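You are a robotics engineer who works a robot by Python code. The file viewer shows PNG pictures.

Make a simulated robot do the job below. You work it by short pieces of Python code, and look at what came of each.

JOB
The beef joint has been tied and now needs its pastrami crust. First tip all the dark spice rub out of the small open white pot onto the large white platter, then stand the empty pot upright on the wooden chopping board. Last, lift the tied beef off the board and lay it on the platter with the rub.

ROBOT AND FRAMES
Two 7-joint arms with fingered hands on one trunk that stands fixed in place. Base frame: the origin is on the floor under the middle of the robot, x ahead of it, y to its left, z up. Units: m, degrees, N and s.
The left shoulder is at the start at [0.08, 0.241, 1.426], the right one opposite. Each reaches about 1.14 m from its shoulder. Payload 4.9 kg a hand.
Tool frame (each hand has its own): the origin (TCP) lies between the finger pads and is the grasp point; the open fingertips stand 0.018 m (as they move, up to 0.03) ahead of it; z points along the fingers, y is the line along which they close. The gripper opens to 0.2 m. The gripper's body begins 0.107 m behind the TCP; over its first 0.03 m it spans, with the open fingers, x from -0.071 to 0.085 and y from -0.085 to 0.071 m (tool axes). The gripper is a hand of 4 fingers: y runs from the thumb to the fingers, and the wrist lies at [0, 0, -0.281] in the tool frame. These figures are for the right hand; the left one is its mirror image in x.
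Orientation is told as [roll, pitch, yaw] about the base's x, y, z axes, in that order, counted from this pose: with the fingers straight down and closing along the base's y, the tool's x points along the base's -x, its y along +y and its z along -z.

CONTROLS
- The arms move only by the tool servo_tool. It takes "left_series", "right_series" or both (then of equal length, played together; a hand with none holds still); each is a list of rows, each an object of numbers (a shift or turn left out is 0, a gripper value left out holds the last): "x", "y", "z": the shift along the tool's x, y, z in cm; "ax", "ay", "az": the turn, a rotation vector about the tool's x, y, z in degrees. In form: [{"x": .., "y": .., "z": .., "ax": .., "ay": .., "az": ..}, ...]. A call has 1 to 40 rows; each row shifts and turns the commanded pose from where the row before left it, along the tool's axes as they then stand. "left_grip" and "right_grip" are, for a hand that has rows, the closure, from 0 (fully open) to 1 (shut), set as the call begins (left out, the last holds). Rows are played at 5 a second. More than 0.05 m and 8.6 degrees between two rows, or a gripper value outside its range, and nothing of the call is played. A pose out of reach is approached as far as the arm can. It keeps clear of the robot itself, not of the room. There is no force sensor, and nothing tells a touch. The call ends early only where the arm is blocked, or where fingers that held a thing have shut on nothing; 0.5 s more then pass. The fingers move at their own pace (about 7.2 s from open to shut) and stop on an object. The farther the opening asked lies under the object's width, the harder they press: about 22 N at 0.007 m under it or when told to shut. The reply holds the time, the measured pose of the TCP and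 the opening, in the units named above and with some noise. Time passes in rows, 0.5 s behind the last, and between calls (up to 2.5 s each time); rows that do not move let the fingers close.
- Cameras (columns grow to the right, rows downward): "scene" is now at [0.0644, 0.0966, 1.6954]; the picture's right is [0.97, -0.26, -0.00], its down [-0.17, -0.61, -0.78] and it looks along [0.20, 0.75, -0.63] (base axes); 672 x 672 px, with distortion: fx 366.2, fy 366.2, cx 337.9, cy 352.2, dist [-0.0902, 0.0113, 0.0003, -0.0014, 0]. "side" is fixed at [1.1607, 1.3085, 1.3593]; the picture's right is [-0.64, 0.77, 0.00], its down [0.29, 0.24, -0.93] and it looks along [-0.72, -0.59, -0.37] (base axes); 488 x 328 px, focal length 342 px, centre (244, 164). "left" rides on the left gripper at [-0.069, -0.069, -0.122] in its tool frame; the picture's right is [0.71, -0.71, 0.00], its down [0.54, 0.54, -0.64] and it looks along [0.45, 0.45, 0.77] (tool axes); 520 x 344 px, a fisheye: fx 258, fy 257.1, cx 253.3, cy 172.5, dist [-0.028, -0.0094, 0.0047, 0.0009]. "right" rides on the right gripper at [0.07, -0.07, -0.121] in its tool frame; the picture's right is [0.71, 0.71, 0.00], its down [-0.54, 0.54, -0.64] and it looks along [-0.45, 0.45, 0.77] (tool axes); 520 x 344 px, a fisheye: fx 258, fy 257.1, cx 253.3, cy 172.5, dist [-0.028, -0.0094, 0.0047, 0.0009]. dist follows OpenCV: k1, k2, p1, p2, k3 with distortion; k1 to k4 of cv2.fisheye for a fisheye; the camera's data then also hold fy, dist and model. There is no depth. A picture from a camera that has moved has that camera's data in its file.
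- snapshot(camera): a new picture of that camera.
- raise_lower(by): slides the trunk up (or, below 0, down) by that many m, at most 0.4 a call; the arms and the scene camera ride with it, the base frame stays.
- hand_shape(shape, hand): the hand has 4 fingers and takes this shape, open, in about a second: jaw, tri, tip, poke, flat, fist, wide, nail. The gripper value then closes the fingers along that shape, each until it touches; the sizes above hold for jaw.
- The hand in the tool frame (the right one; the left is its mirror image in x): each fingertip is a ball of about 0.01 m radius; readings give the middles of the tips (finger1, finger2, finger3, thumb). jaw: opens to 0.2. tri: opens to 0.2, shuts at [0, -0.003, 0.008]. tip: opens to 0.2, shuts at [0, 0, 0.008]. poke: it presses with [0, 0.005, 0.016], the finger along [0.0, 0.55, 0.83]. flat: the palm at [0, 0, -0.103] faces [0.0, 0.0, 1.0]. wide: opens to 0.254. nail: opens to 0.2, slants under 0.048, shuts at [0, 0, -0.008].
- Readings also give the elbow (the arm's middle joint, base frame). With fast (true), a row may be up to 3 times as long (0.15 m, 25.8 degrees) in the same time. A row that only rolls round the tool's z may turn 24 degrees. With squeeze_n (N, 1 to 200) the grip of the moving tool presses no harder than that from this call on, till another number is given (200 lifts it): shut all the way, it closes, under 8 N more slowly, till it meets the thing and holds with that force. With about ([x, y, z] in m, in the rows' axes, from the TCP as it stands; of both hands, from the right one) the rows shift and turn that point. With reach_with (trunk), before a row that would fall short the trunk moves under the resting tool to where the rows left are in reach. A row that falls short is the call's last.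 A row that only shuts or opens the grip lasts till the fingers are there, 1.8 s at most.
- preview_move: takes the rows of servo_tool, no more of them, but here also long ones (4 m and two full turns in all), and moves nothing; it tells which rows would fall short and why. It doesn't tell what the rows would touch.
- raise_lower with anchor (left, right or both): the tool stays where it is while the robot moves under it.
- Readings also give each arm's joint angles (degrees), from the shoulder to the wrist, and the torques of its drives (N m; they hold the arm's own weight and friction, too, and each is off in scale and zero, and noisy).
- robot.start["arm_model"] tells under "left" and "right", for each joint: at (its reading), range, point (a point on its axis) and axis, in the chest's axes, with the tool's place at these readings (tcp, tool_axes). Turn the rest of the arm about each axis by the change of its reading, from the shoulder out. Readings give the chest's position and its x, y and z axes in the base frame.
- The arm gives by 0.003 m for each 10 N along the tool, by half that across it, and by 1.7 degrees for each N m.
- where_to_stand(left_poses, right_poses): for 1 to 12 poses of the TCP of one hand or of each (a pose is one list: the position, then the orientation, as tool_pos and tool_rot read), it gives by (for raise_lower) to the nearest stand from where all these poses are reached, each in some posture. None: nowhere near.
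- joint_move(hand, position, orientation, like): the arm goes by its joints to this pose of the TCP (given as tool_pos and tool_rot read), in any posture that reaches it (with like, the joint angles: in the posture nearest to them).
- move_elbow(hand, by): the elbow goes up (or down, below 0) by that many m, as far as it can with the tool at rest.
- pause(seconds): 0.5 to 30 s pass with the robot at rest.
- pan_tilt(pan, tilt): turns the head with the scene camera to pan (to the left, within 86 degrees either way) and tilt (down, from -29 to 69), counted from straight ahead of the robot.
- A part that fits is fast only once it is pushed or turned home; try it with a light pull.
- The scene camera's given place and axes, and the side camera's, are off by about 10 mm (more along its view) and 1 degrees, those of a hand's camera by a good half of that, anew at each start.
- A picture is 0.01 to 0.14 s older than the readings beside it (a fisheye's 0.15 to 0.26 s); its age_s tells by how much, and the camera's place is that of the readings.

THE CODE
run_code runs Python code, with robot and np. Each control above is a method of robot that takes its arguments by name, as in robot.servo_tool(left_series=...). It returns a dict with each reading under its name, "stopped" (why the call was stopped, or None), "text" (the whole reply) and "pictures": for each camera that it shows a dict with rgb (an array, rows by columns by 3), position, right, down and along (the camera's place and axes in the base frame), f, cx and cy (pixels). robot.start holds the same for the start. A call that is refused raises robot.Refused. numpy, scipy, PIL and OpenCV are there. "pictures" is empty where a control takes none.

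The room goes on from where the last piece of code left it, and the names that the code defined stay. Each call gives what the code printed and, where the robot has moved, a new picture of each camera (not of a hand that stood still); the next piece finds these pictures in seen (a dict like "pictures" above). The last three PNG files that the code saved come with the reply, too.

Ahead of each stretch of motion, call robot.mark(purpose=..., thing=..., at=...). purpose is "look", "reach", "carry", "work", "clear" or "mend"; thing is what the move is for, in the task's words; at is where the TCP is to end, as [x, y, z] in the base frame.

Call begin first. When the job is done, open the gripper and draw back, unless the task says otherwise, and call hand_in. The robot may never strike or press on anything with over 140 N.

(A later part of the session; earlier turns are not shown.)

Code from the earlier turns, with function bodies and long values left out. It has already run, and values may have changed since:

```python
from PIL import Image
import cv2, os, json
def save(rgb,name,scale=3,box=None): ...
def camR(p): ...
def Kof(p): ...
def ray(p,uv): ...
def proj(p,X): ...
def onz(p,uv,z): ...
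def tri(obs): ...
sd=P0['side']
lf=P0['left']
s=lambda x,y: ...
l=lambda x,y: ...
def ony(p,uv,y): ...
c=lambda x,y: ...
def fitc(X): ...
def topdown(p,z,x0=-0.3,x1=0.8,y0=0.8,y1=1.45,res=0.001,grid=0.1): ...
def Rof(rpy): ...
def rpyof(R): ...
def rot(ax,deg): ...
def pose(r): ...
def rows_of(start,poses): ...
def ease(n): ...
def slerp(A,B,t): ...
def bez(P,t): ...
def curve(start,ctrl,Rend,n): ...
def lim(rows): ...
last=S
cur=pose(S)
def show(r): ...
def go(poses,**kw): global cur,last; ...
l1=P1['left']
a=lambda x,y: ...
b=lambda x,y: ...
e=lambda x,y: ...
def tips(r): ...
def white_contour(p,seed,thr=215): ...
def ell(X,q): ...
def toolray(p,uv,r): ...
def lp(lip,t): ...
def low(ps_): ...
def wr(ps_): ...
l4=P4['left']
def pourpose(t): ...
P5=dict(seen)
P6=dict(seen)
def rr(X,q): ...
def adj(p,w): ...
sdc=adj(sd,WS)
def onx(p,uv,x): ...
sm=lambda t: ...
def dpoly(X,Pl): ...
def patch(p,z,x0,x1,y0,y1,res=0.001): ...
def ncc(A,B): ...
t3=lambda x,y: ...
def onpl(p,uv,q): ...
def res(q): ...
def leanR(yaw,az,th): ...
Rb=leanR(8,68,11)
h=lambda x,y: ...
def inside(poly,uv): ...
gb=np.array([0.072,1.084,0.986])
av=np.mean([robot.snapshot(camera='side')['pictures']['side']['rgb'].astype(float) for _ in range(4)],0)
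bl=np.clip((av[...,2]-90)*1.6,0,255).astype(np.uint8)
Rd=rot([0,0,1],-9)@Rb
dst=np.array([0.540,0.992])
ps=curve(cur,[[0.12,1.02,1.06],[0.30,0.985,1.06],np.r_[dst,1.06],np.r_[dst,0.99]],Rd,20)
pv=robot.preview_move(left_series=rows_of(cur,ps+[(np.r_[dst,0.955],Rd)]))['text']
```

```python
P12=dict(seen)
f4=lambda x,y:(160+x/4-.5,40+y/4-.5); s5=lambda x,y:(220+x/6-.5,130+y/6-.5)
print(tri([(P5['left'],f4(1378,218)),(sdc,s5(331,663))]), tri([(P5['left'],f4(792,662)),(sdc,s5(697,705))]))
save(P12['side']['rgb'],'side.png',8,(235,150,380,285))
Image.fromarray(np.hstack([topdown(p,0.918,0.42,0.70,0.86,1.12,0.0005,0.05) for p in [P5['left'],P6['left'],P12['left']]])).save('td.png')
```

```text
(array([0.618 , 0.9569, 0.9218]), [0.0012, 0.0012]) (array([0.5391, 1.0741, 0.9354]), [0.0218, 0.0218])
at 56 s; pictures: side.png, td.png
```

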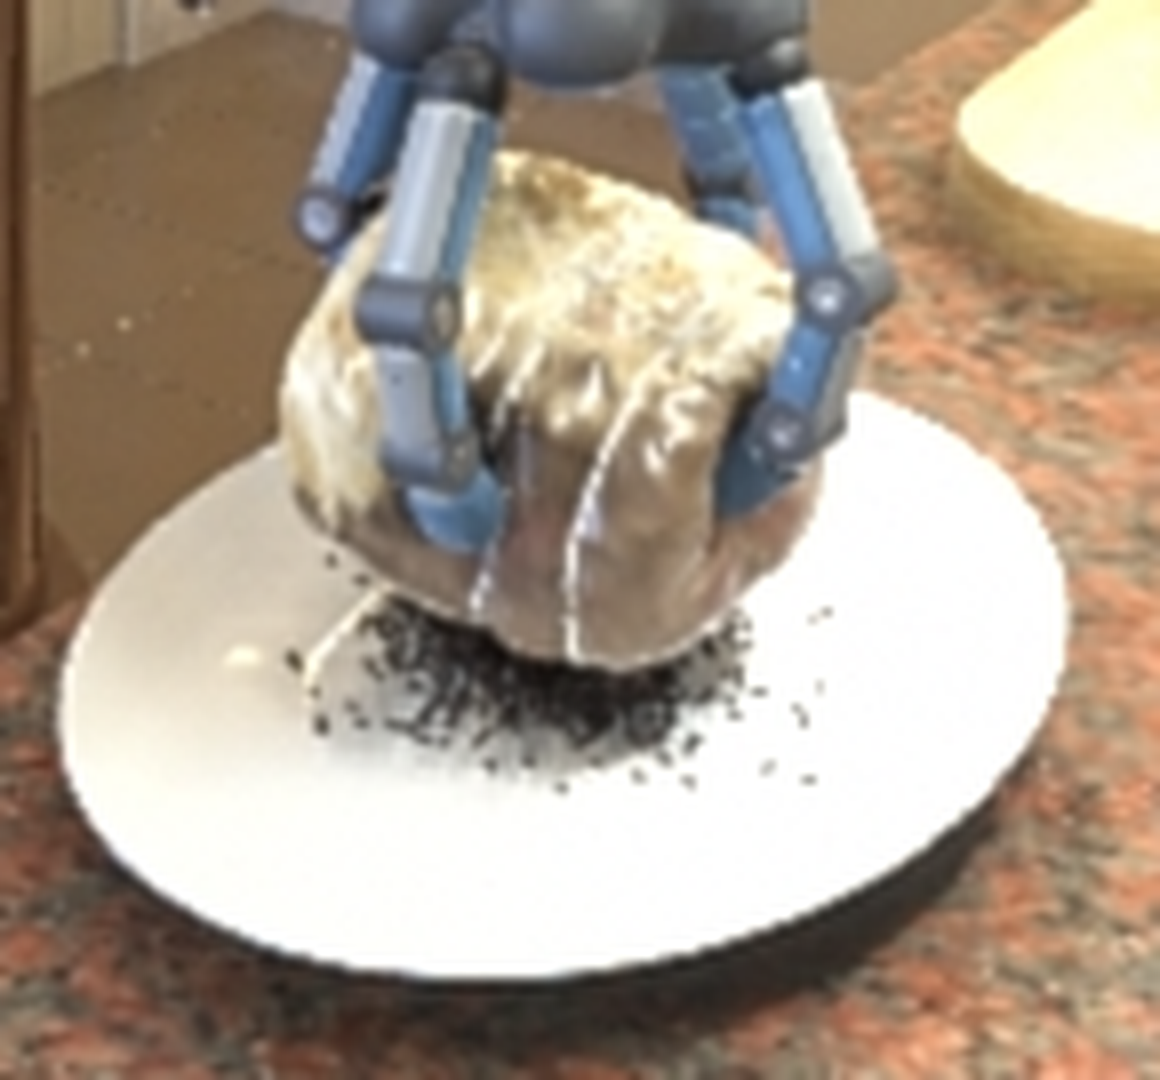

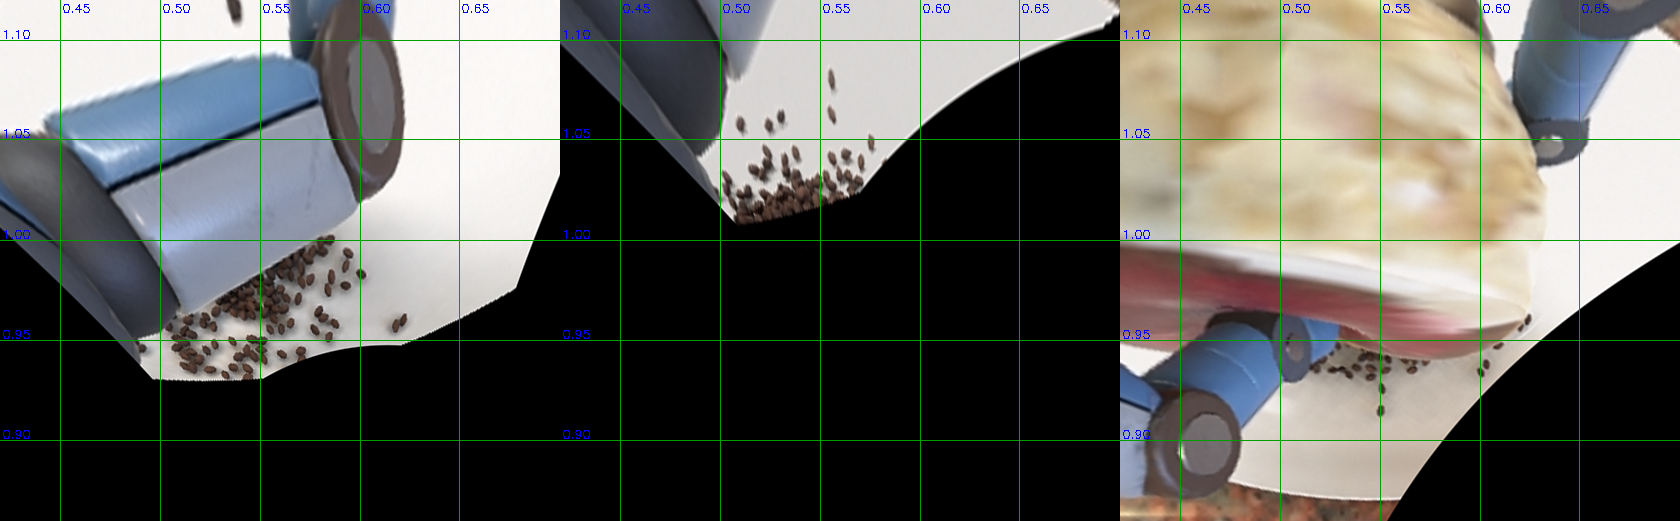

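```python
robot.mark(purpose='carry',thing='lay the tied beef on the rub on the platter',at=[0.540,0.992,0.961])
r=go([(np.r_[dst,z],Rd) for z in [0.986,0.979,0.972,0.967,0.963,0.961]])
```

```text
stopped None
clock 57.5
left_tool_pos [0.5398, 0.9899, 0.9621]
left_tool_rot [9.4, -5.5, -1.6]
left_gripper_width 0.0906
left_fingertips [[-0.0605, -0.0001, 0.008], [-0.0007, 0.0471, 0.0076], [0.0667, -0.0007, 0.0077], [0.0, -0.05, 0.0081]]
left_joint angles [40.8, 69.1, 66.9, 39.8, -55.6, -77.1, 11.5]
left_joint torques [-1.32, 52.76, -10.63, 6.82, 0.72, 0.69, -0.05]
left_elbow [0.3752, 0.5461, 1.2852]
chest position [0.0077, 0.0059, 1.427]
at 58 s; pictures: scene, left, side
```

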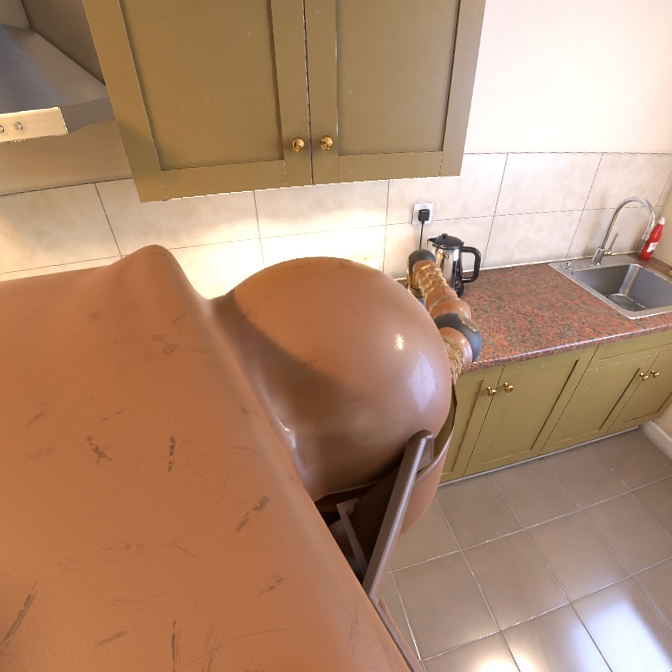

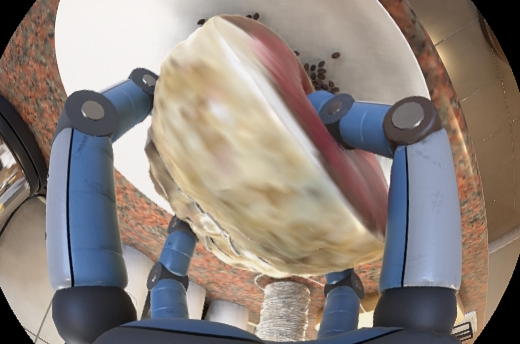

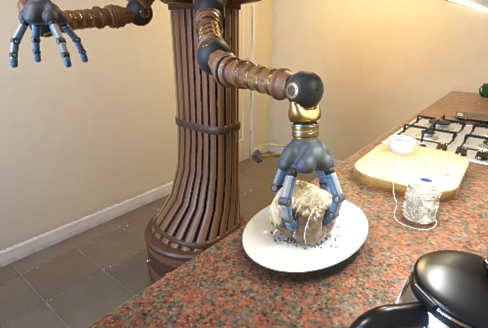

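```python
P13=dict(seen); s8=lambda x,y:(235+x/8-.5,150+y/8-.5)
print(tri([(P12['left'],(331,44)),(P13['left'],(335.5,55)),(sdc,s8(331,560))]))
print(tri([(P12['left'],(320,52)),(sdc,s8(360,580))]))
print(tri([(P12['left'],(260,11)),(sdc,s8(293,660))]))
for z in [0.93,0.935,0.94]: print(z,onz(l4,[t3(1378,350),t3(1310,130)],z).tolist())
print(onz(sdc,[s8(375,600),s8(310,660)],0.92))
print(tips(last))
save(P13['side']['rgb'],'side.png',8,(235,150,380,285)); save(P13['left']['rgb'],'left.png',4,(180,0,500,220))
```

```text
(array([0.5522, 0.9151, 0.9279]), [0.0007, 0.0006, 0.001])
(array([0.5512, 0.9254, 0.9244]), [0.0007, 0.0007])
(array([0.6006, 0.9353, 0.9253]), [0.0009, 0.0009])
0.93 [[0.5406587458990856, 0.9016082510509695, 0.93], [0.5921407016810517, 0.9077061760607836, 0.93]]
0.935 [[0.5426706255973629, 0.9022284357365034, 0.935], [0.5927007495749871, 0.9081543944459843, 0.935]]
0.94 [[0.5446825052956402, 0.9028486204220372, 0.94], [0.5932607974689225, 0.908602612831185, 0.94]]
[[0.551  0.9316 0.92  ]
 [0.59   0.935  0.92  ]]
[[0.6008 0.9894 0.96  ]
 [0.5418 1.0376 0.9624]
 [0.4742 0.9923 0.948 ]
 [0.54   0.9419 0.946 ]]
at 58 s; pictures: side.png, left.png
```

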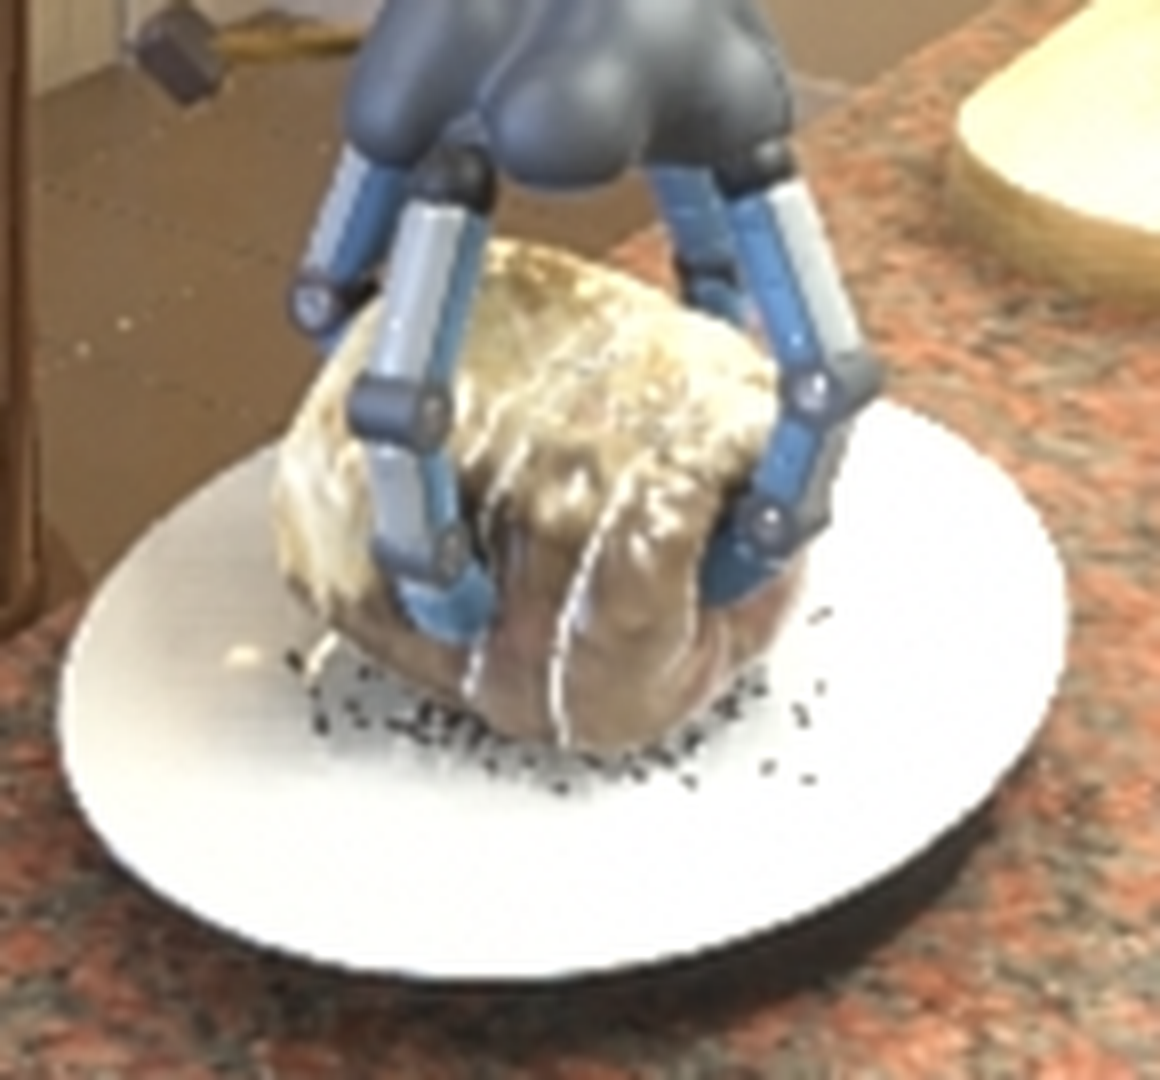

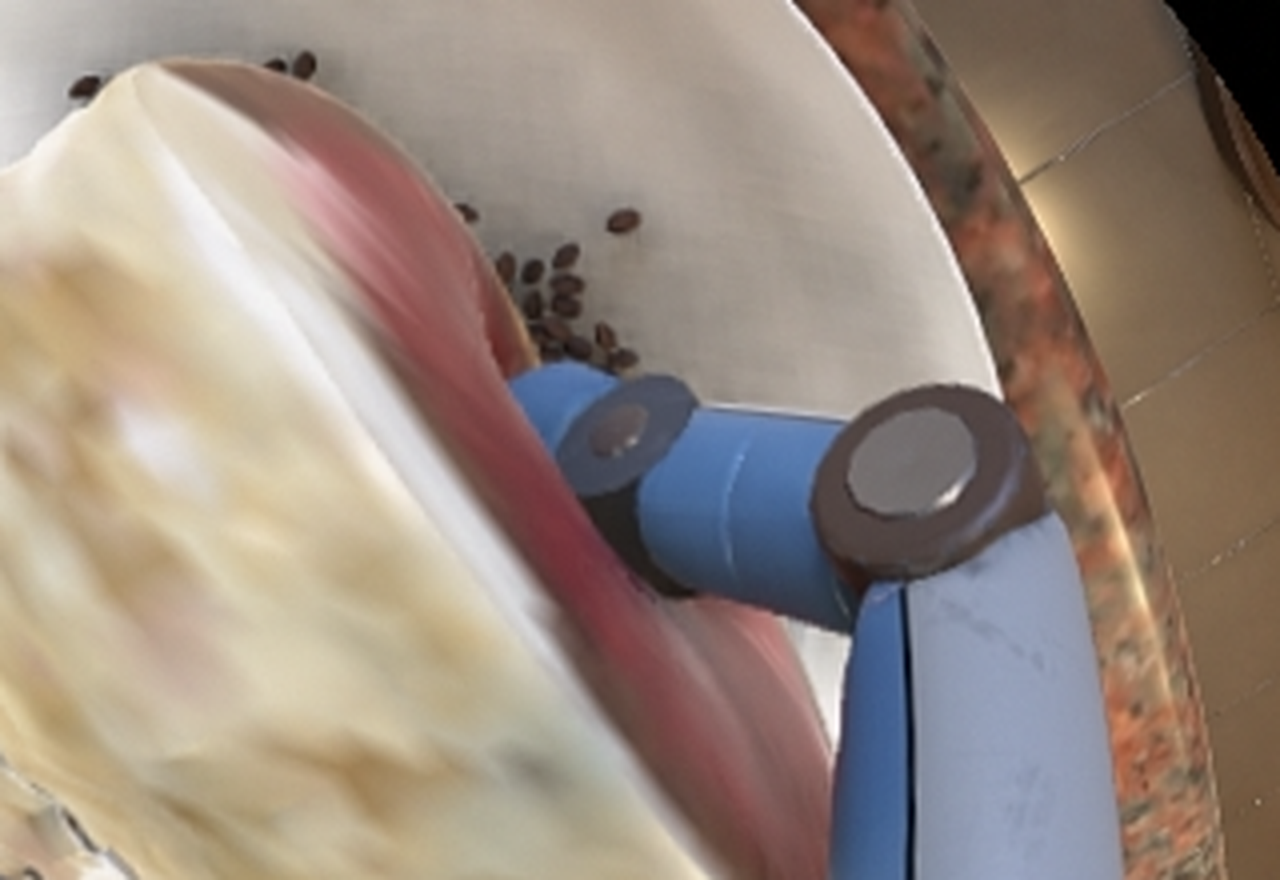

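```python
robot.mark(purpose='clear',thing='tied beef',at=[0.52,0.86,1.17])
r=go([cur],left_grip=0.31)
if not r['stopped']:
    ps=[(np.r_[dst,z],Rd) for z in [0.964,0.968,0.973,0.980,0.990,1.004,1.022,1.044]]
    ps+=[(bez([ps[-1][0],np.r_[dst,1.12],[0.52,0.86,1.17]],t),Rd) for t in [0.16,0.33,0.5,0.66,0.8,0.91,0.97,1.0]]
    print(lim(rows_of(cur,ps)))
    r=go(ps,left_grip=0.08)
```

```text
stopped None
clock 59.0
left_tool_pos [0.5397, 0.9902, 0.9619]
left_tool_rot [9.3, -5.5, -1.7]
left_gripper_width 0.1405
left_fingertips [[-0.0797, -0.0007, 0.0073], [-0.0007, 0.0794, 0.0082], [0.0811, 0.0, 0.0084], [0.0003, -0.079, 0.008]]
left_joint angles [41.4, 69.3, 66.7, 38.4, -55.7, -76.8, 12.0]
left_joint torques [-3.81, 43.82, -7.49, 4.58, 0.75, 0.22, 0.07]
left_elbow [0.373, 0.5503, 1.2866]
chest position [0.0059, 0.0049, 1.4264]
(np.float64(3.1616067054584556), np.float64(0.0))
stopped None
clock 63.3
left_tool_pos [0.5192, 0.8577, 1.1702]
left_tool_rot [9.3, -5.4, -1.7]
left_gripper_width 0.1844
left_fingertips [[-0.1016, -0.0002, 0.0075], [0.0003, 0.1022, 0.0078], [0.1018, 0.0001, 0.0076], [-0.0002, -0.1025, 0.0081]]
left_joint angles [19.1, 73.4, 65.3, 83.2, -62.5, -102.5, -3.9]
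left_joint torques [-2.28, 36.82, -12.41, 4.0, 0.52, 0.22, 0.04]
left_elbow [0.4762, 0.4147, 1.3141]
chest position [0.0083, 0.0054, 1.4246]
at 63 s; pictures: scene, left, side
```

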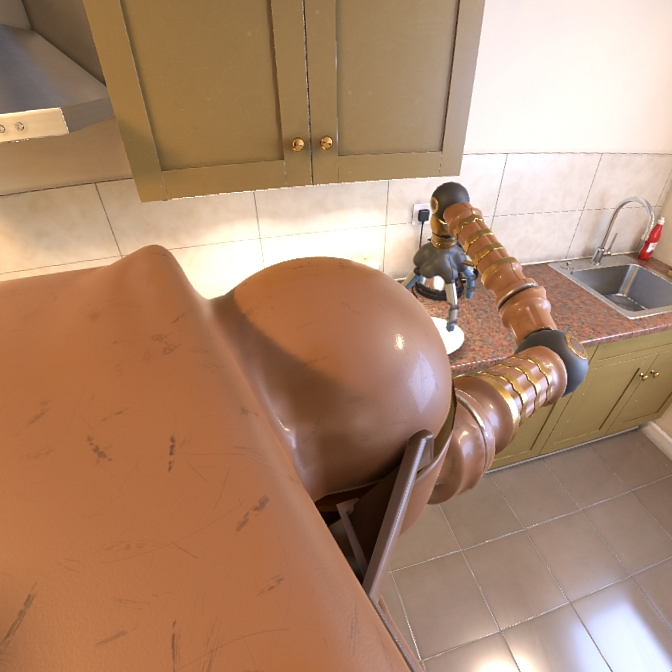

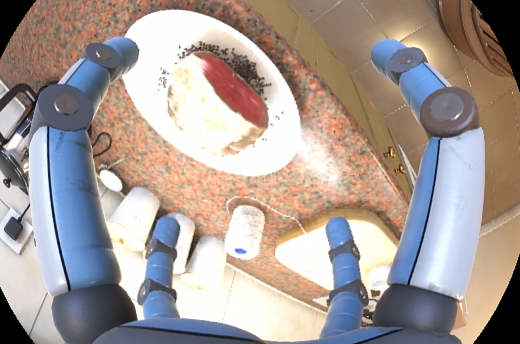

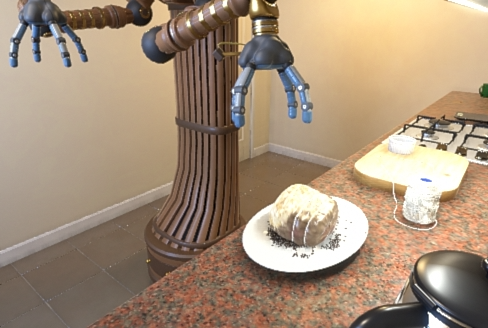

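```python
P14=dict(seen)
save(P14['side']['rgb'],'side.png',5,(220,90,488,300)); save(P14['left']['rgb'],'left.png',5,(90,0,370,270))
A=P14['side']['rgb'].astype(float);B=sd['rgb'].astype(float)
A*=np.median(B[280:320,150:340])/np.median(A[280:320,150:340])
save(np.clip(128+(A-B)*2,0,255).astype(np.uint8),'diff.png',3)
```

```text
at 63 s; pictures: side.png, left.png, diff.png
```

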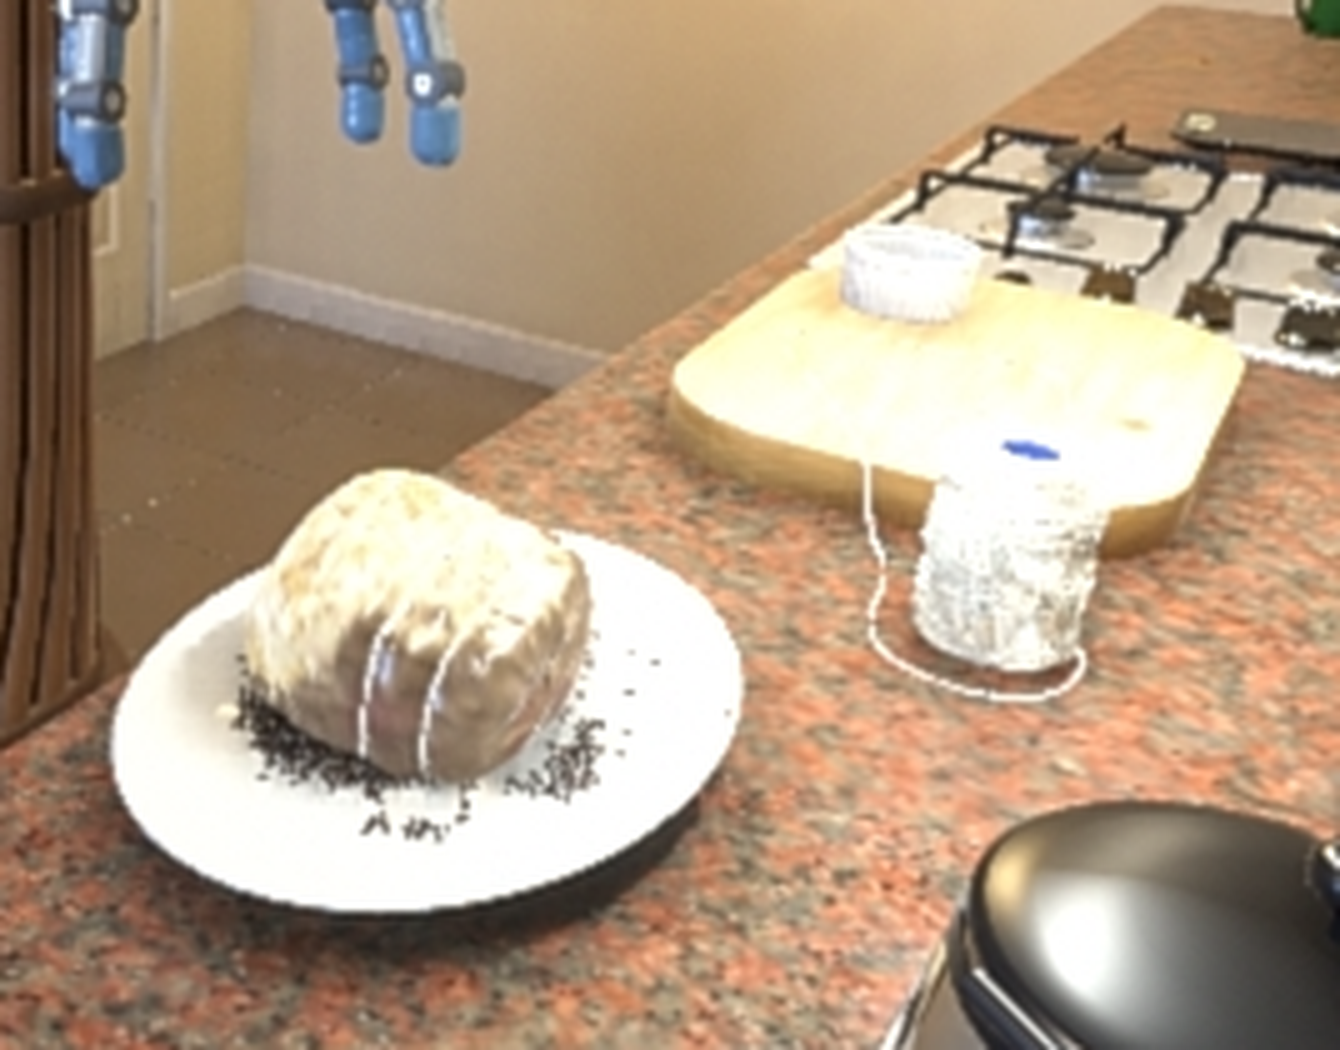

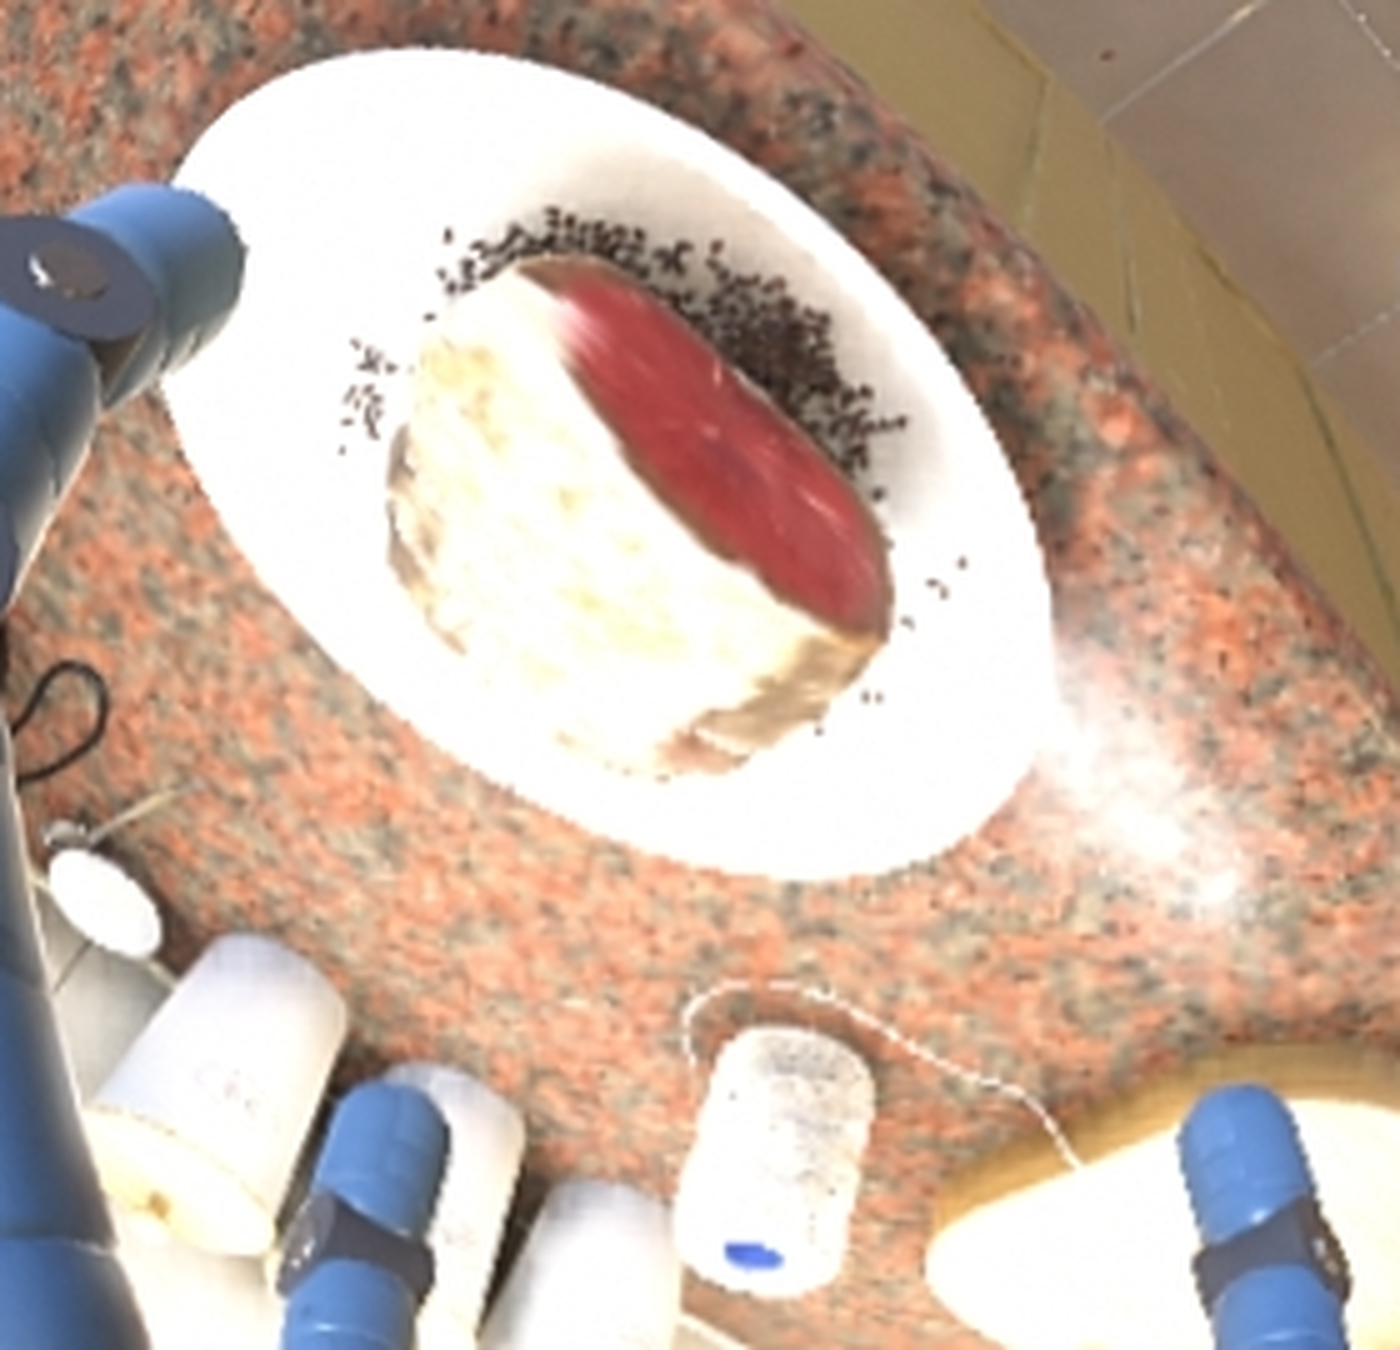

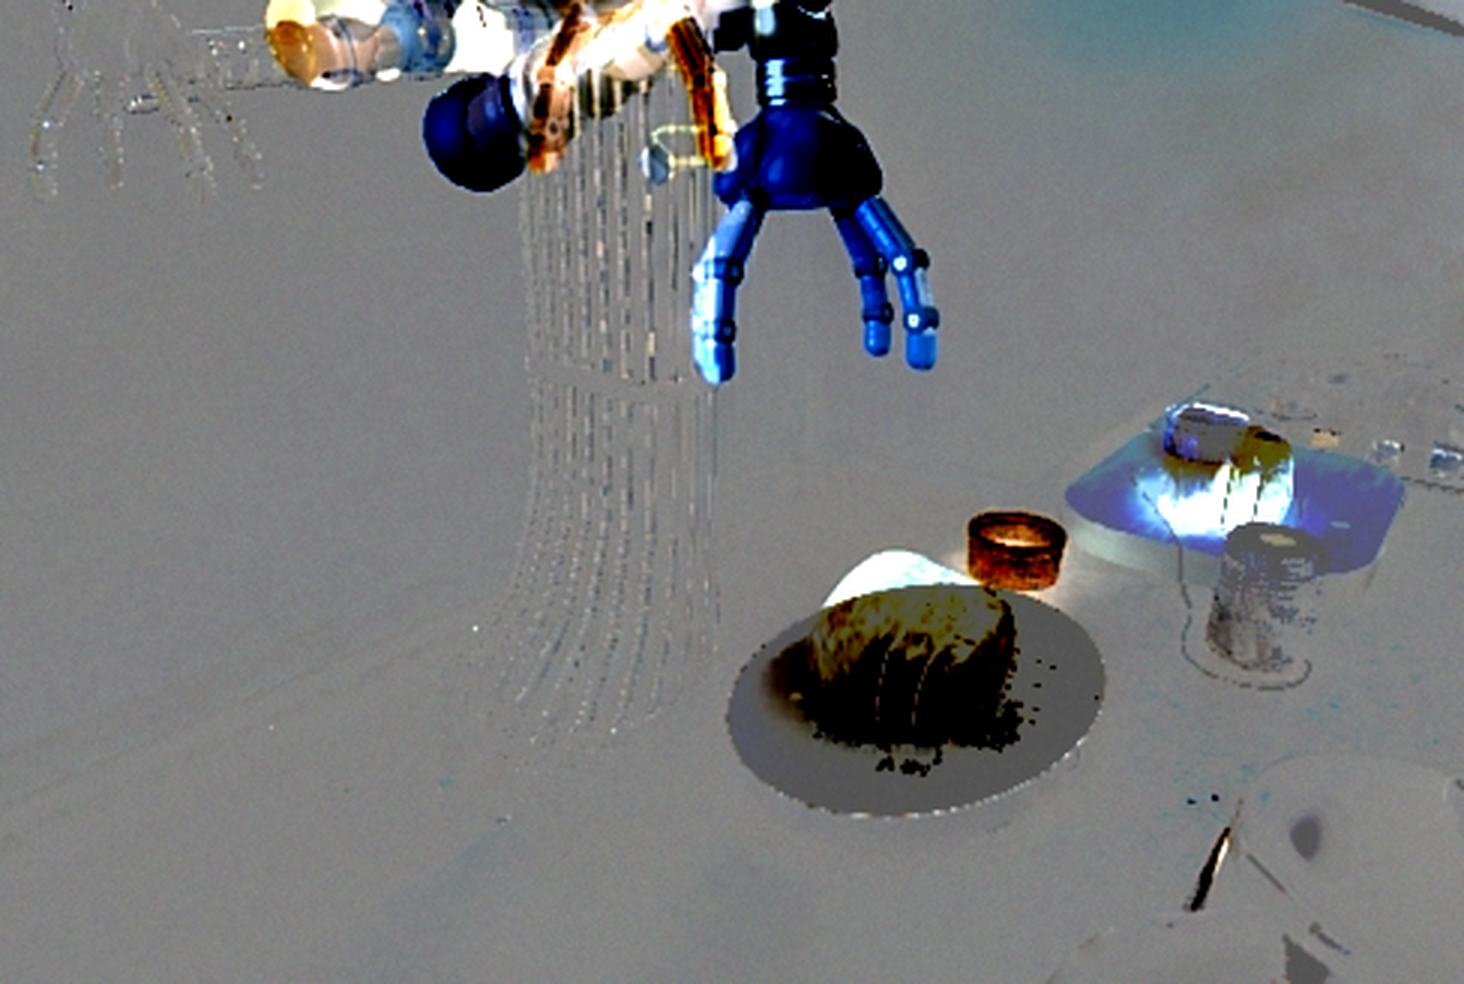

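```python
ims=[]
for P in [P5,P6,P13,P14]:
    A=np.log(P['side']['rgb'].astype(float)+10).mean(2)-np.log(sd['rgb'].astype(float)+10).mean(2)
    A=A-cv2.medianBlur(A.astype(np.float32),5)
    ims.append(cv2.resize(np.clip(128+A*300,0,255).astype(np.uint8)[170:328,170:488],None,fx=2.5,fy=2.5,interpolation=cv2.INTER_NEAREST))
Image.fromarray(np.vstack([np.hstack(ims[:2]),np.hstack(ims[2:])])).save('diff.png')
print(onz(sdc,[(1192/3-.5,800/3-.5),(1215/3-.5,797/3-.5)],0.912))
fs=onz(P14['left'],(90+1107/5-.5,55/5-.5),0.0); print(fs)
ims=[]
for p in [lf,l1,P14['left'],robot.snapshot(camera='left')['pictures']['left']]:
    uu=proj(p,fs); print(uu); ims.append(cv2.resize(cv2.getRectSubPix(p['rgb'],(50,50),(float(uu[0]),float(uu[1]))),None,fx=7,fy=7,interpolation=cv2.INTER_CUBIC))
Image.fromarray(np.hstack(ims)).save('floor.png')
```

```text
[[0.5278 1.1922 0.912 ]
 [0.515  1.2031 0.912 ]]
[0.4616 0.8296 0.    ]
[221.2599  38.6472]
[256.9467 -26.9605]
[310.9075  10.5192]
[311.0127  10.5124]
at 66 s; pictures: diff.png, floor.png
```

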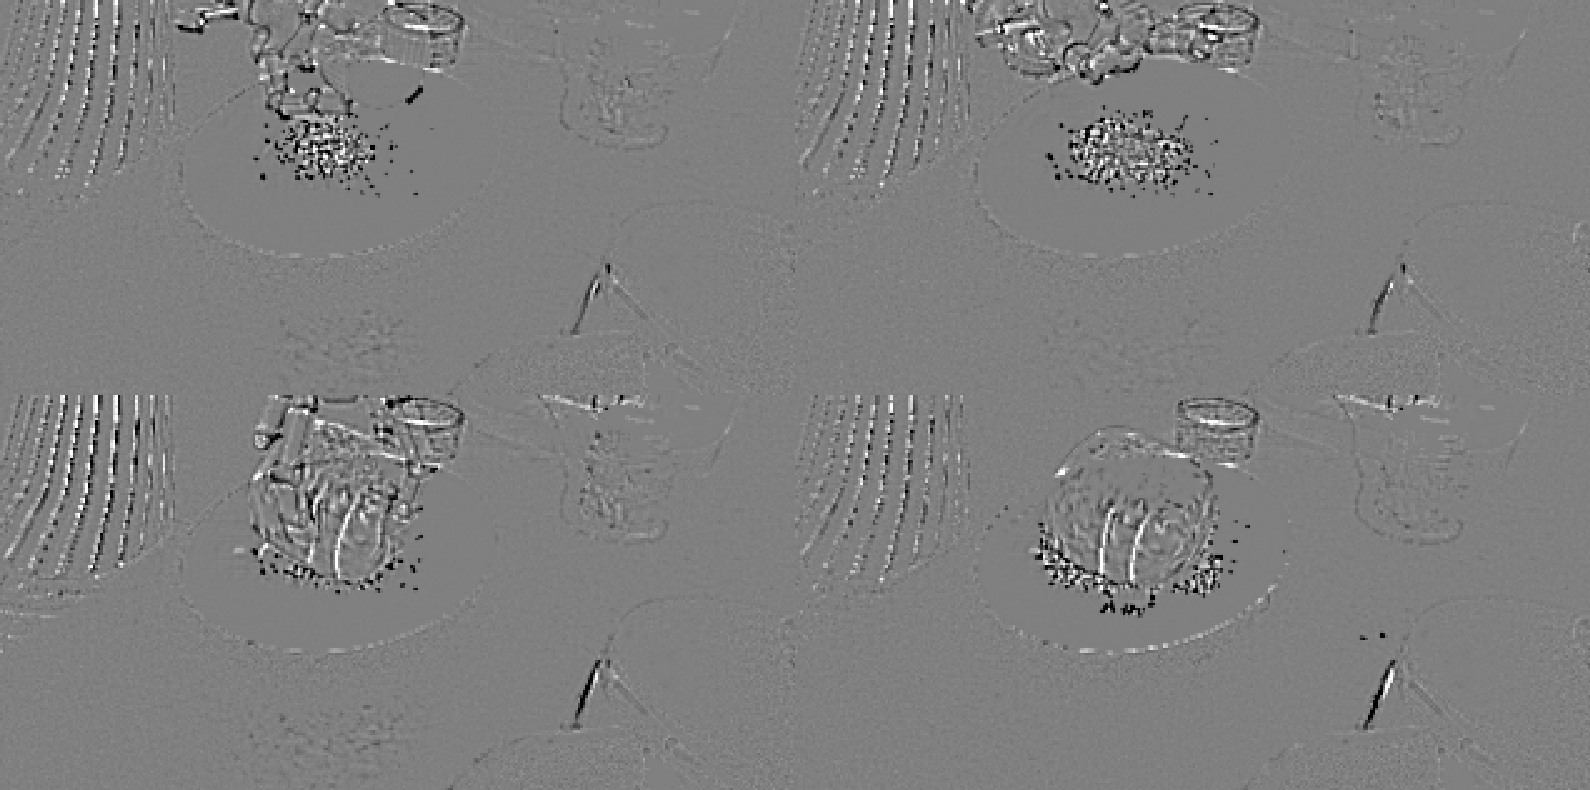

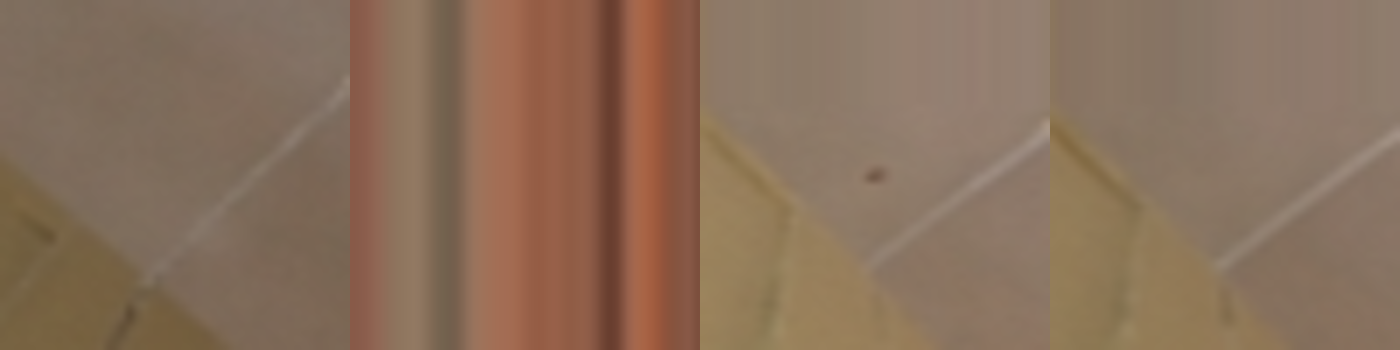

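```python
sA=np.mean([robot.snapshot(camera='side')['pictures']['side']['rgb'].astype(float) for _ in range(2)],0); lA=robot.snapshot(camera='left')['pictures']['left']
def df(a_,b_):
    A=np.log(a_.astype(float)+10).mean(2)-np.log(b_.astype(float)+10).mean(2); A=A-cv2.medianBlur(A.astype(np.float32),5); return np.clip(128+A*300,0,255).astype(np.uint8)
save(np.vstack([df(sA,sd['rgb'])[130:,100:],df(sA,P14['side']['rgb'])[130:,100:]]),'diff.png',3.5)
save(lA['rgb'],'left.png',5,(90,0,370,220)); save(sA.astype(np.uint8),'side.png',5,(220,110,488,300))
```

```text
at 69 s; pictures: diff.png, left.png, side.png
```

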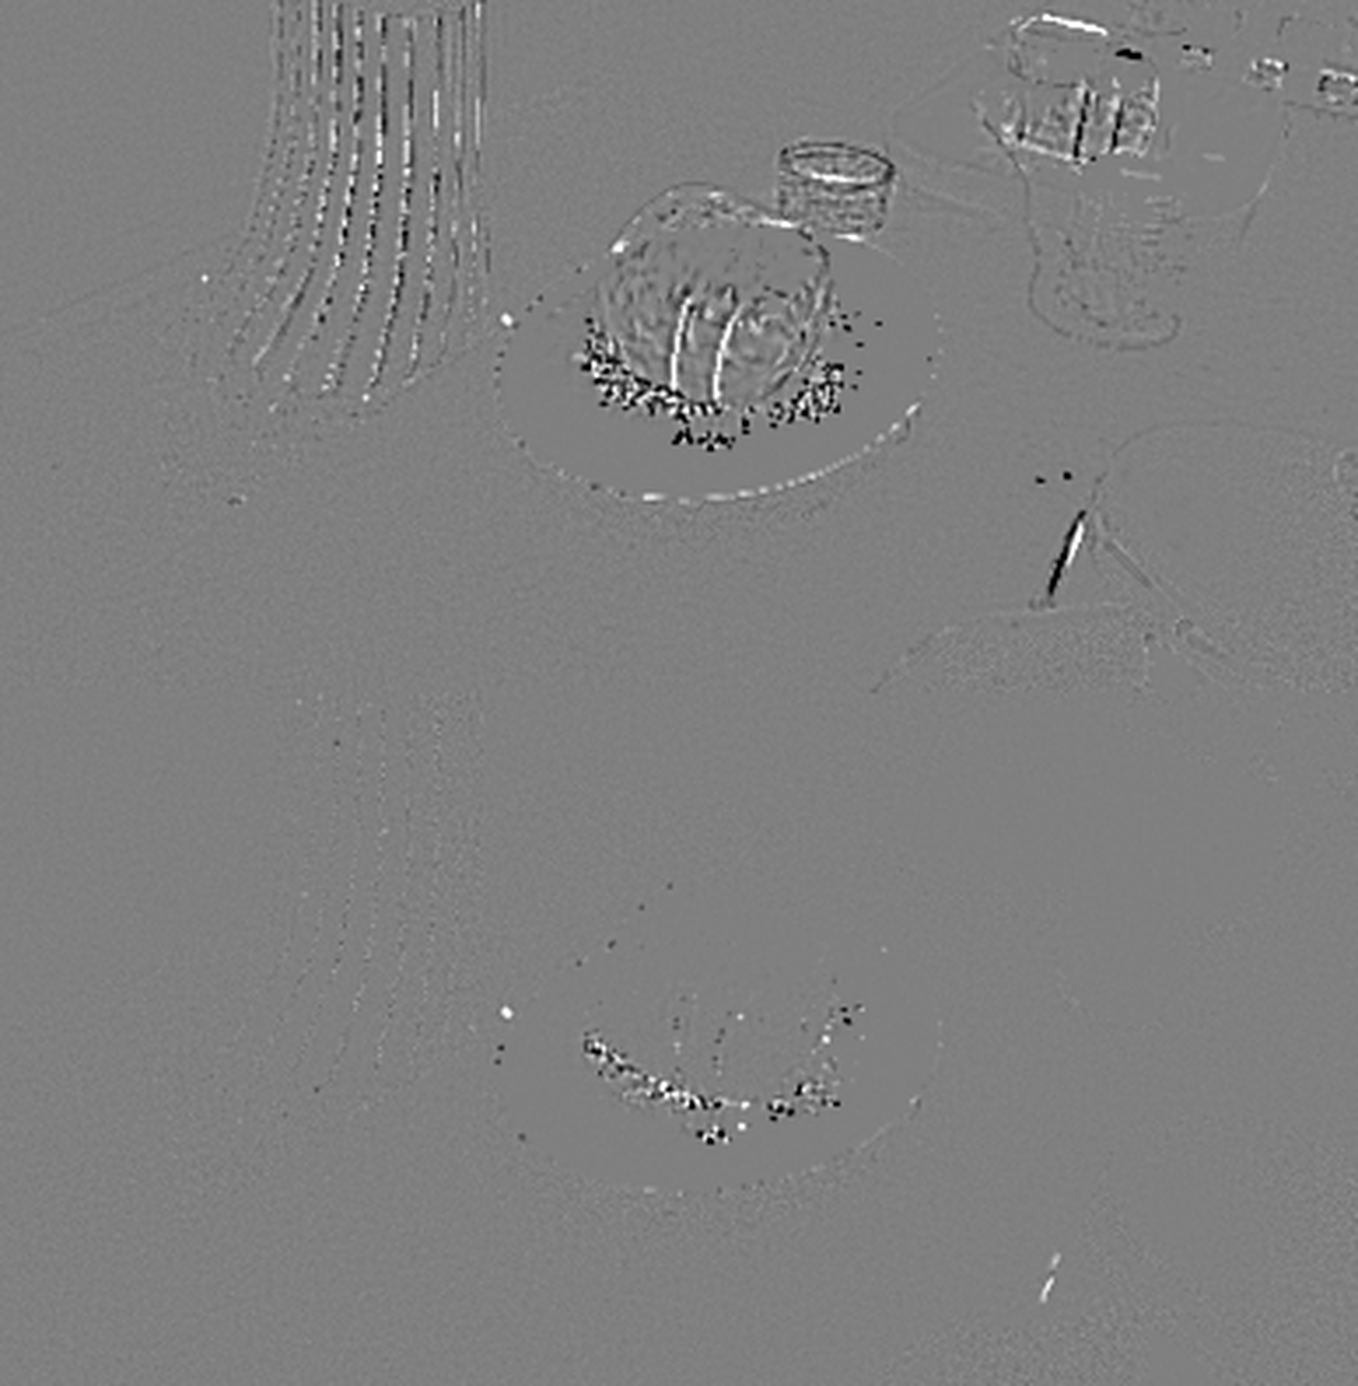

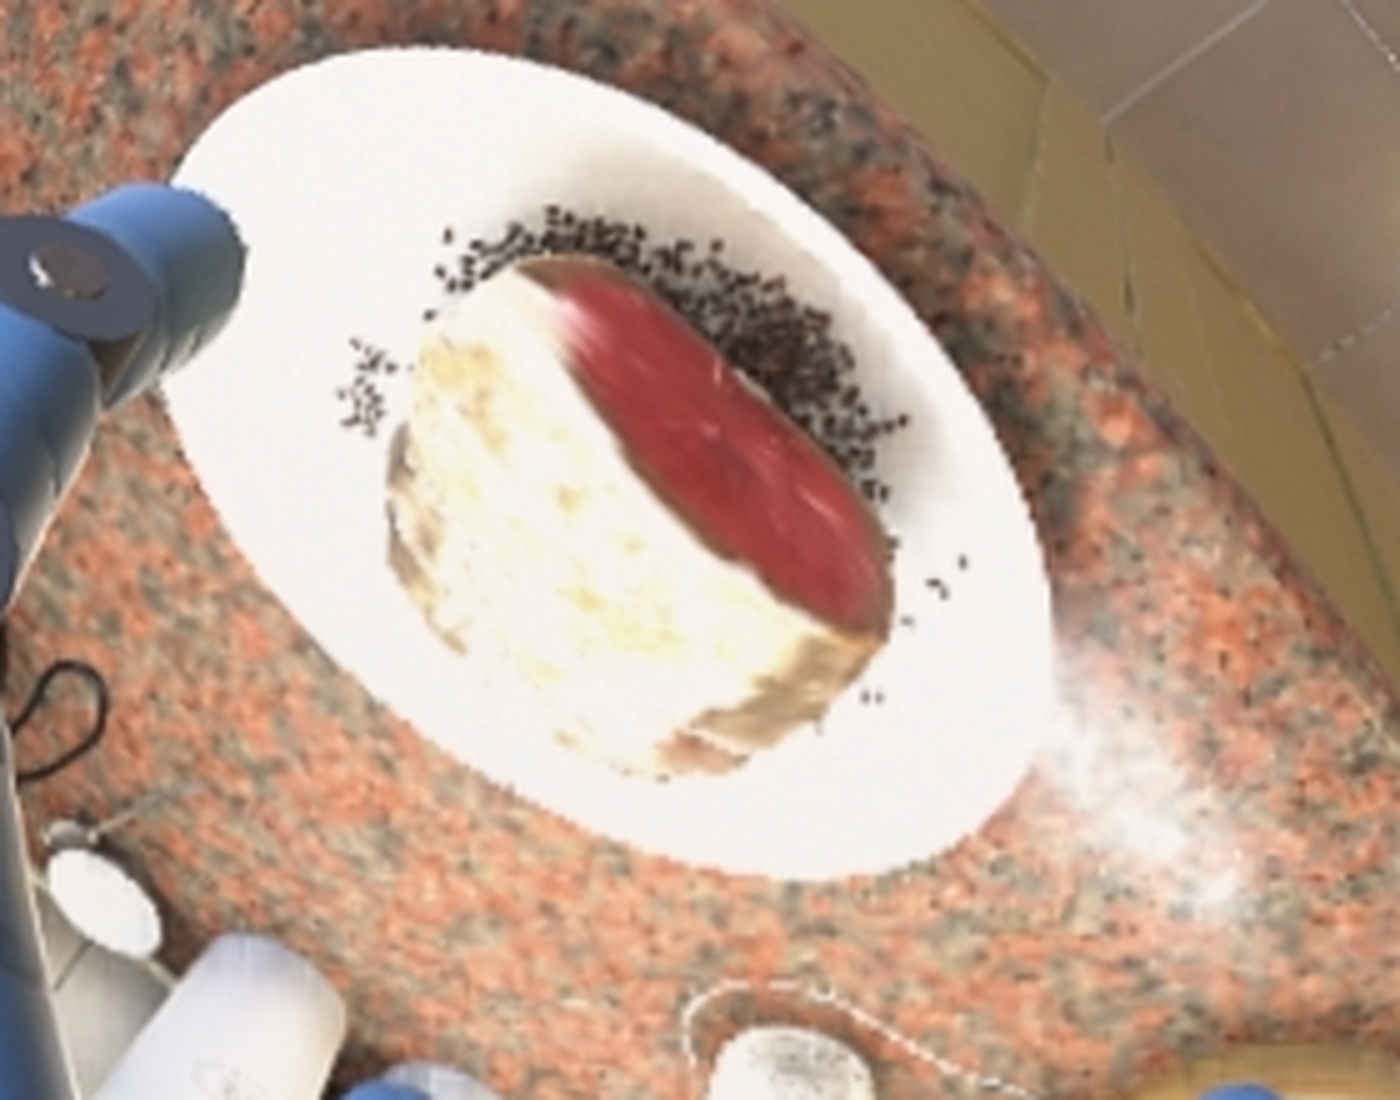

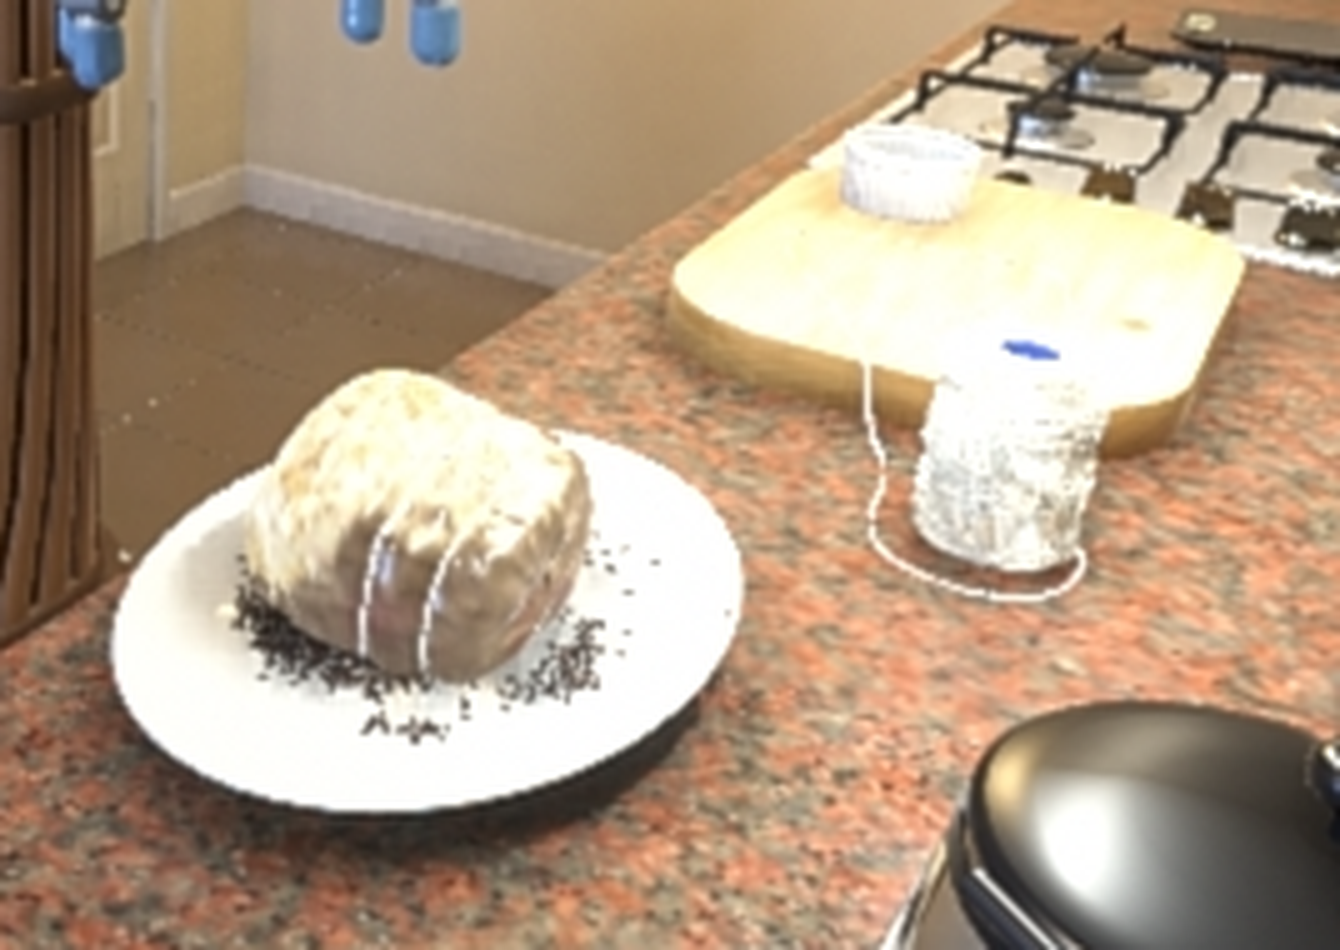

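Request:
hand_in()

```text
Handed in.
```

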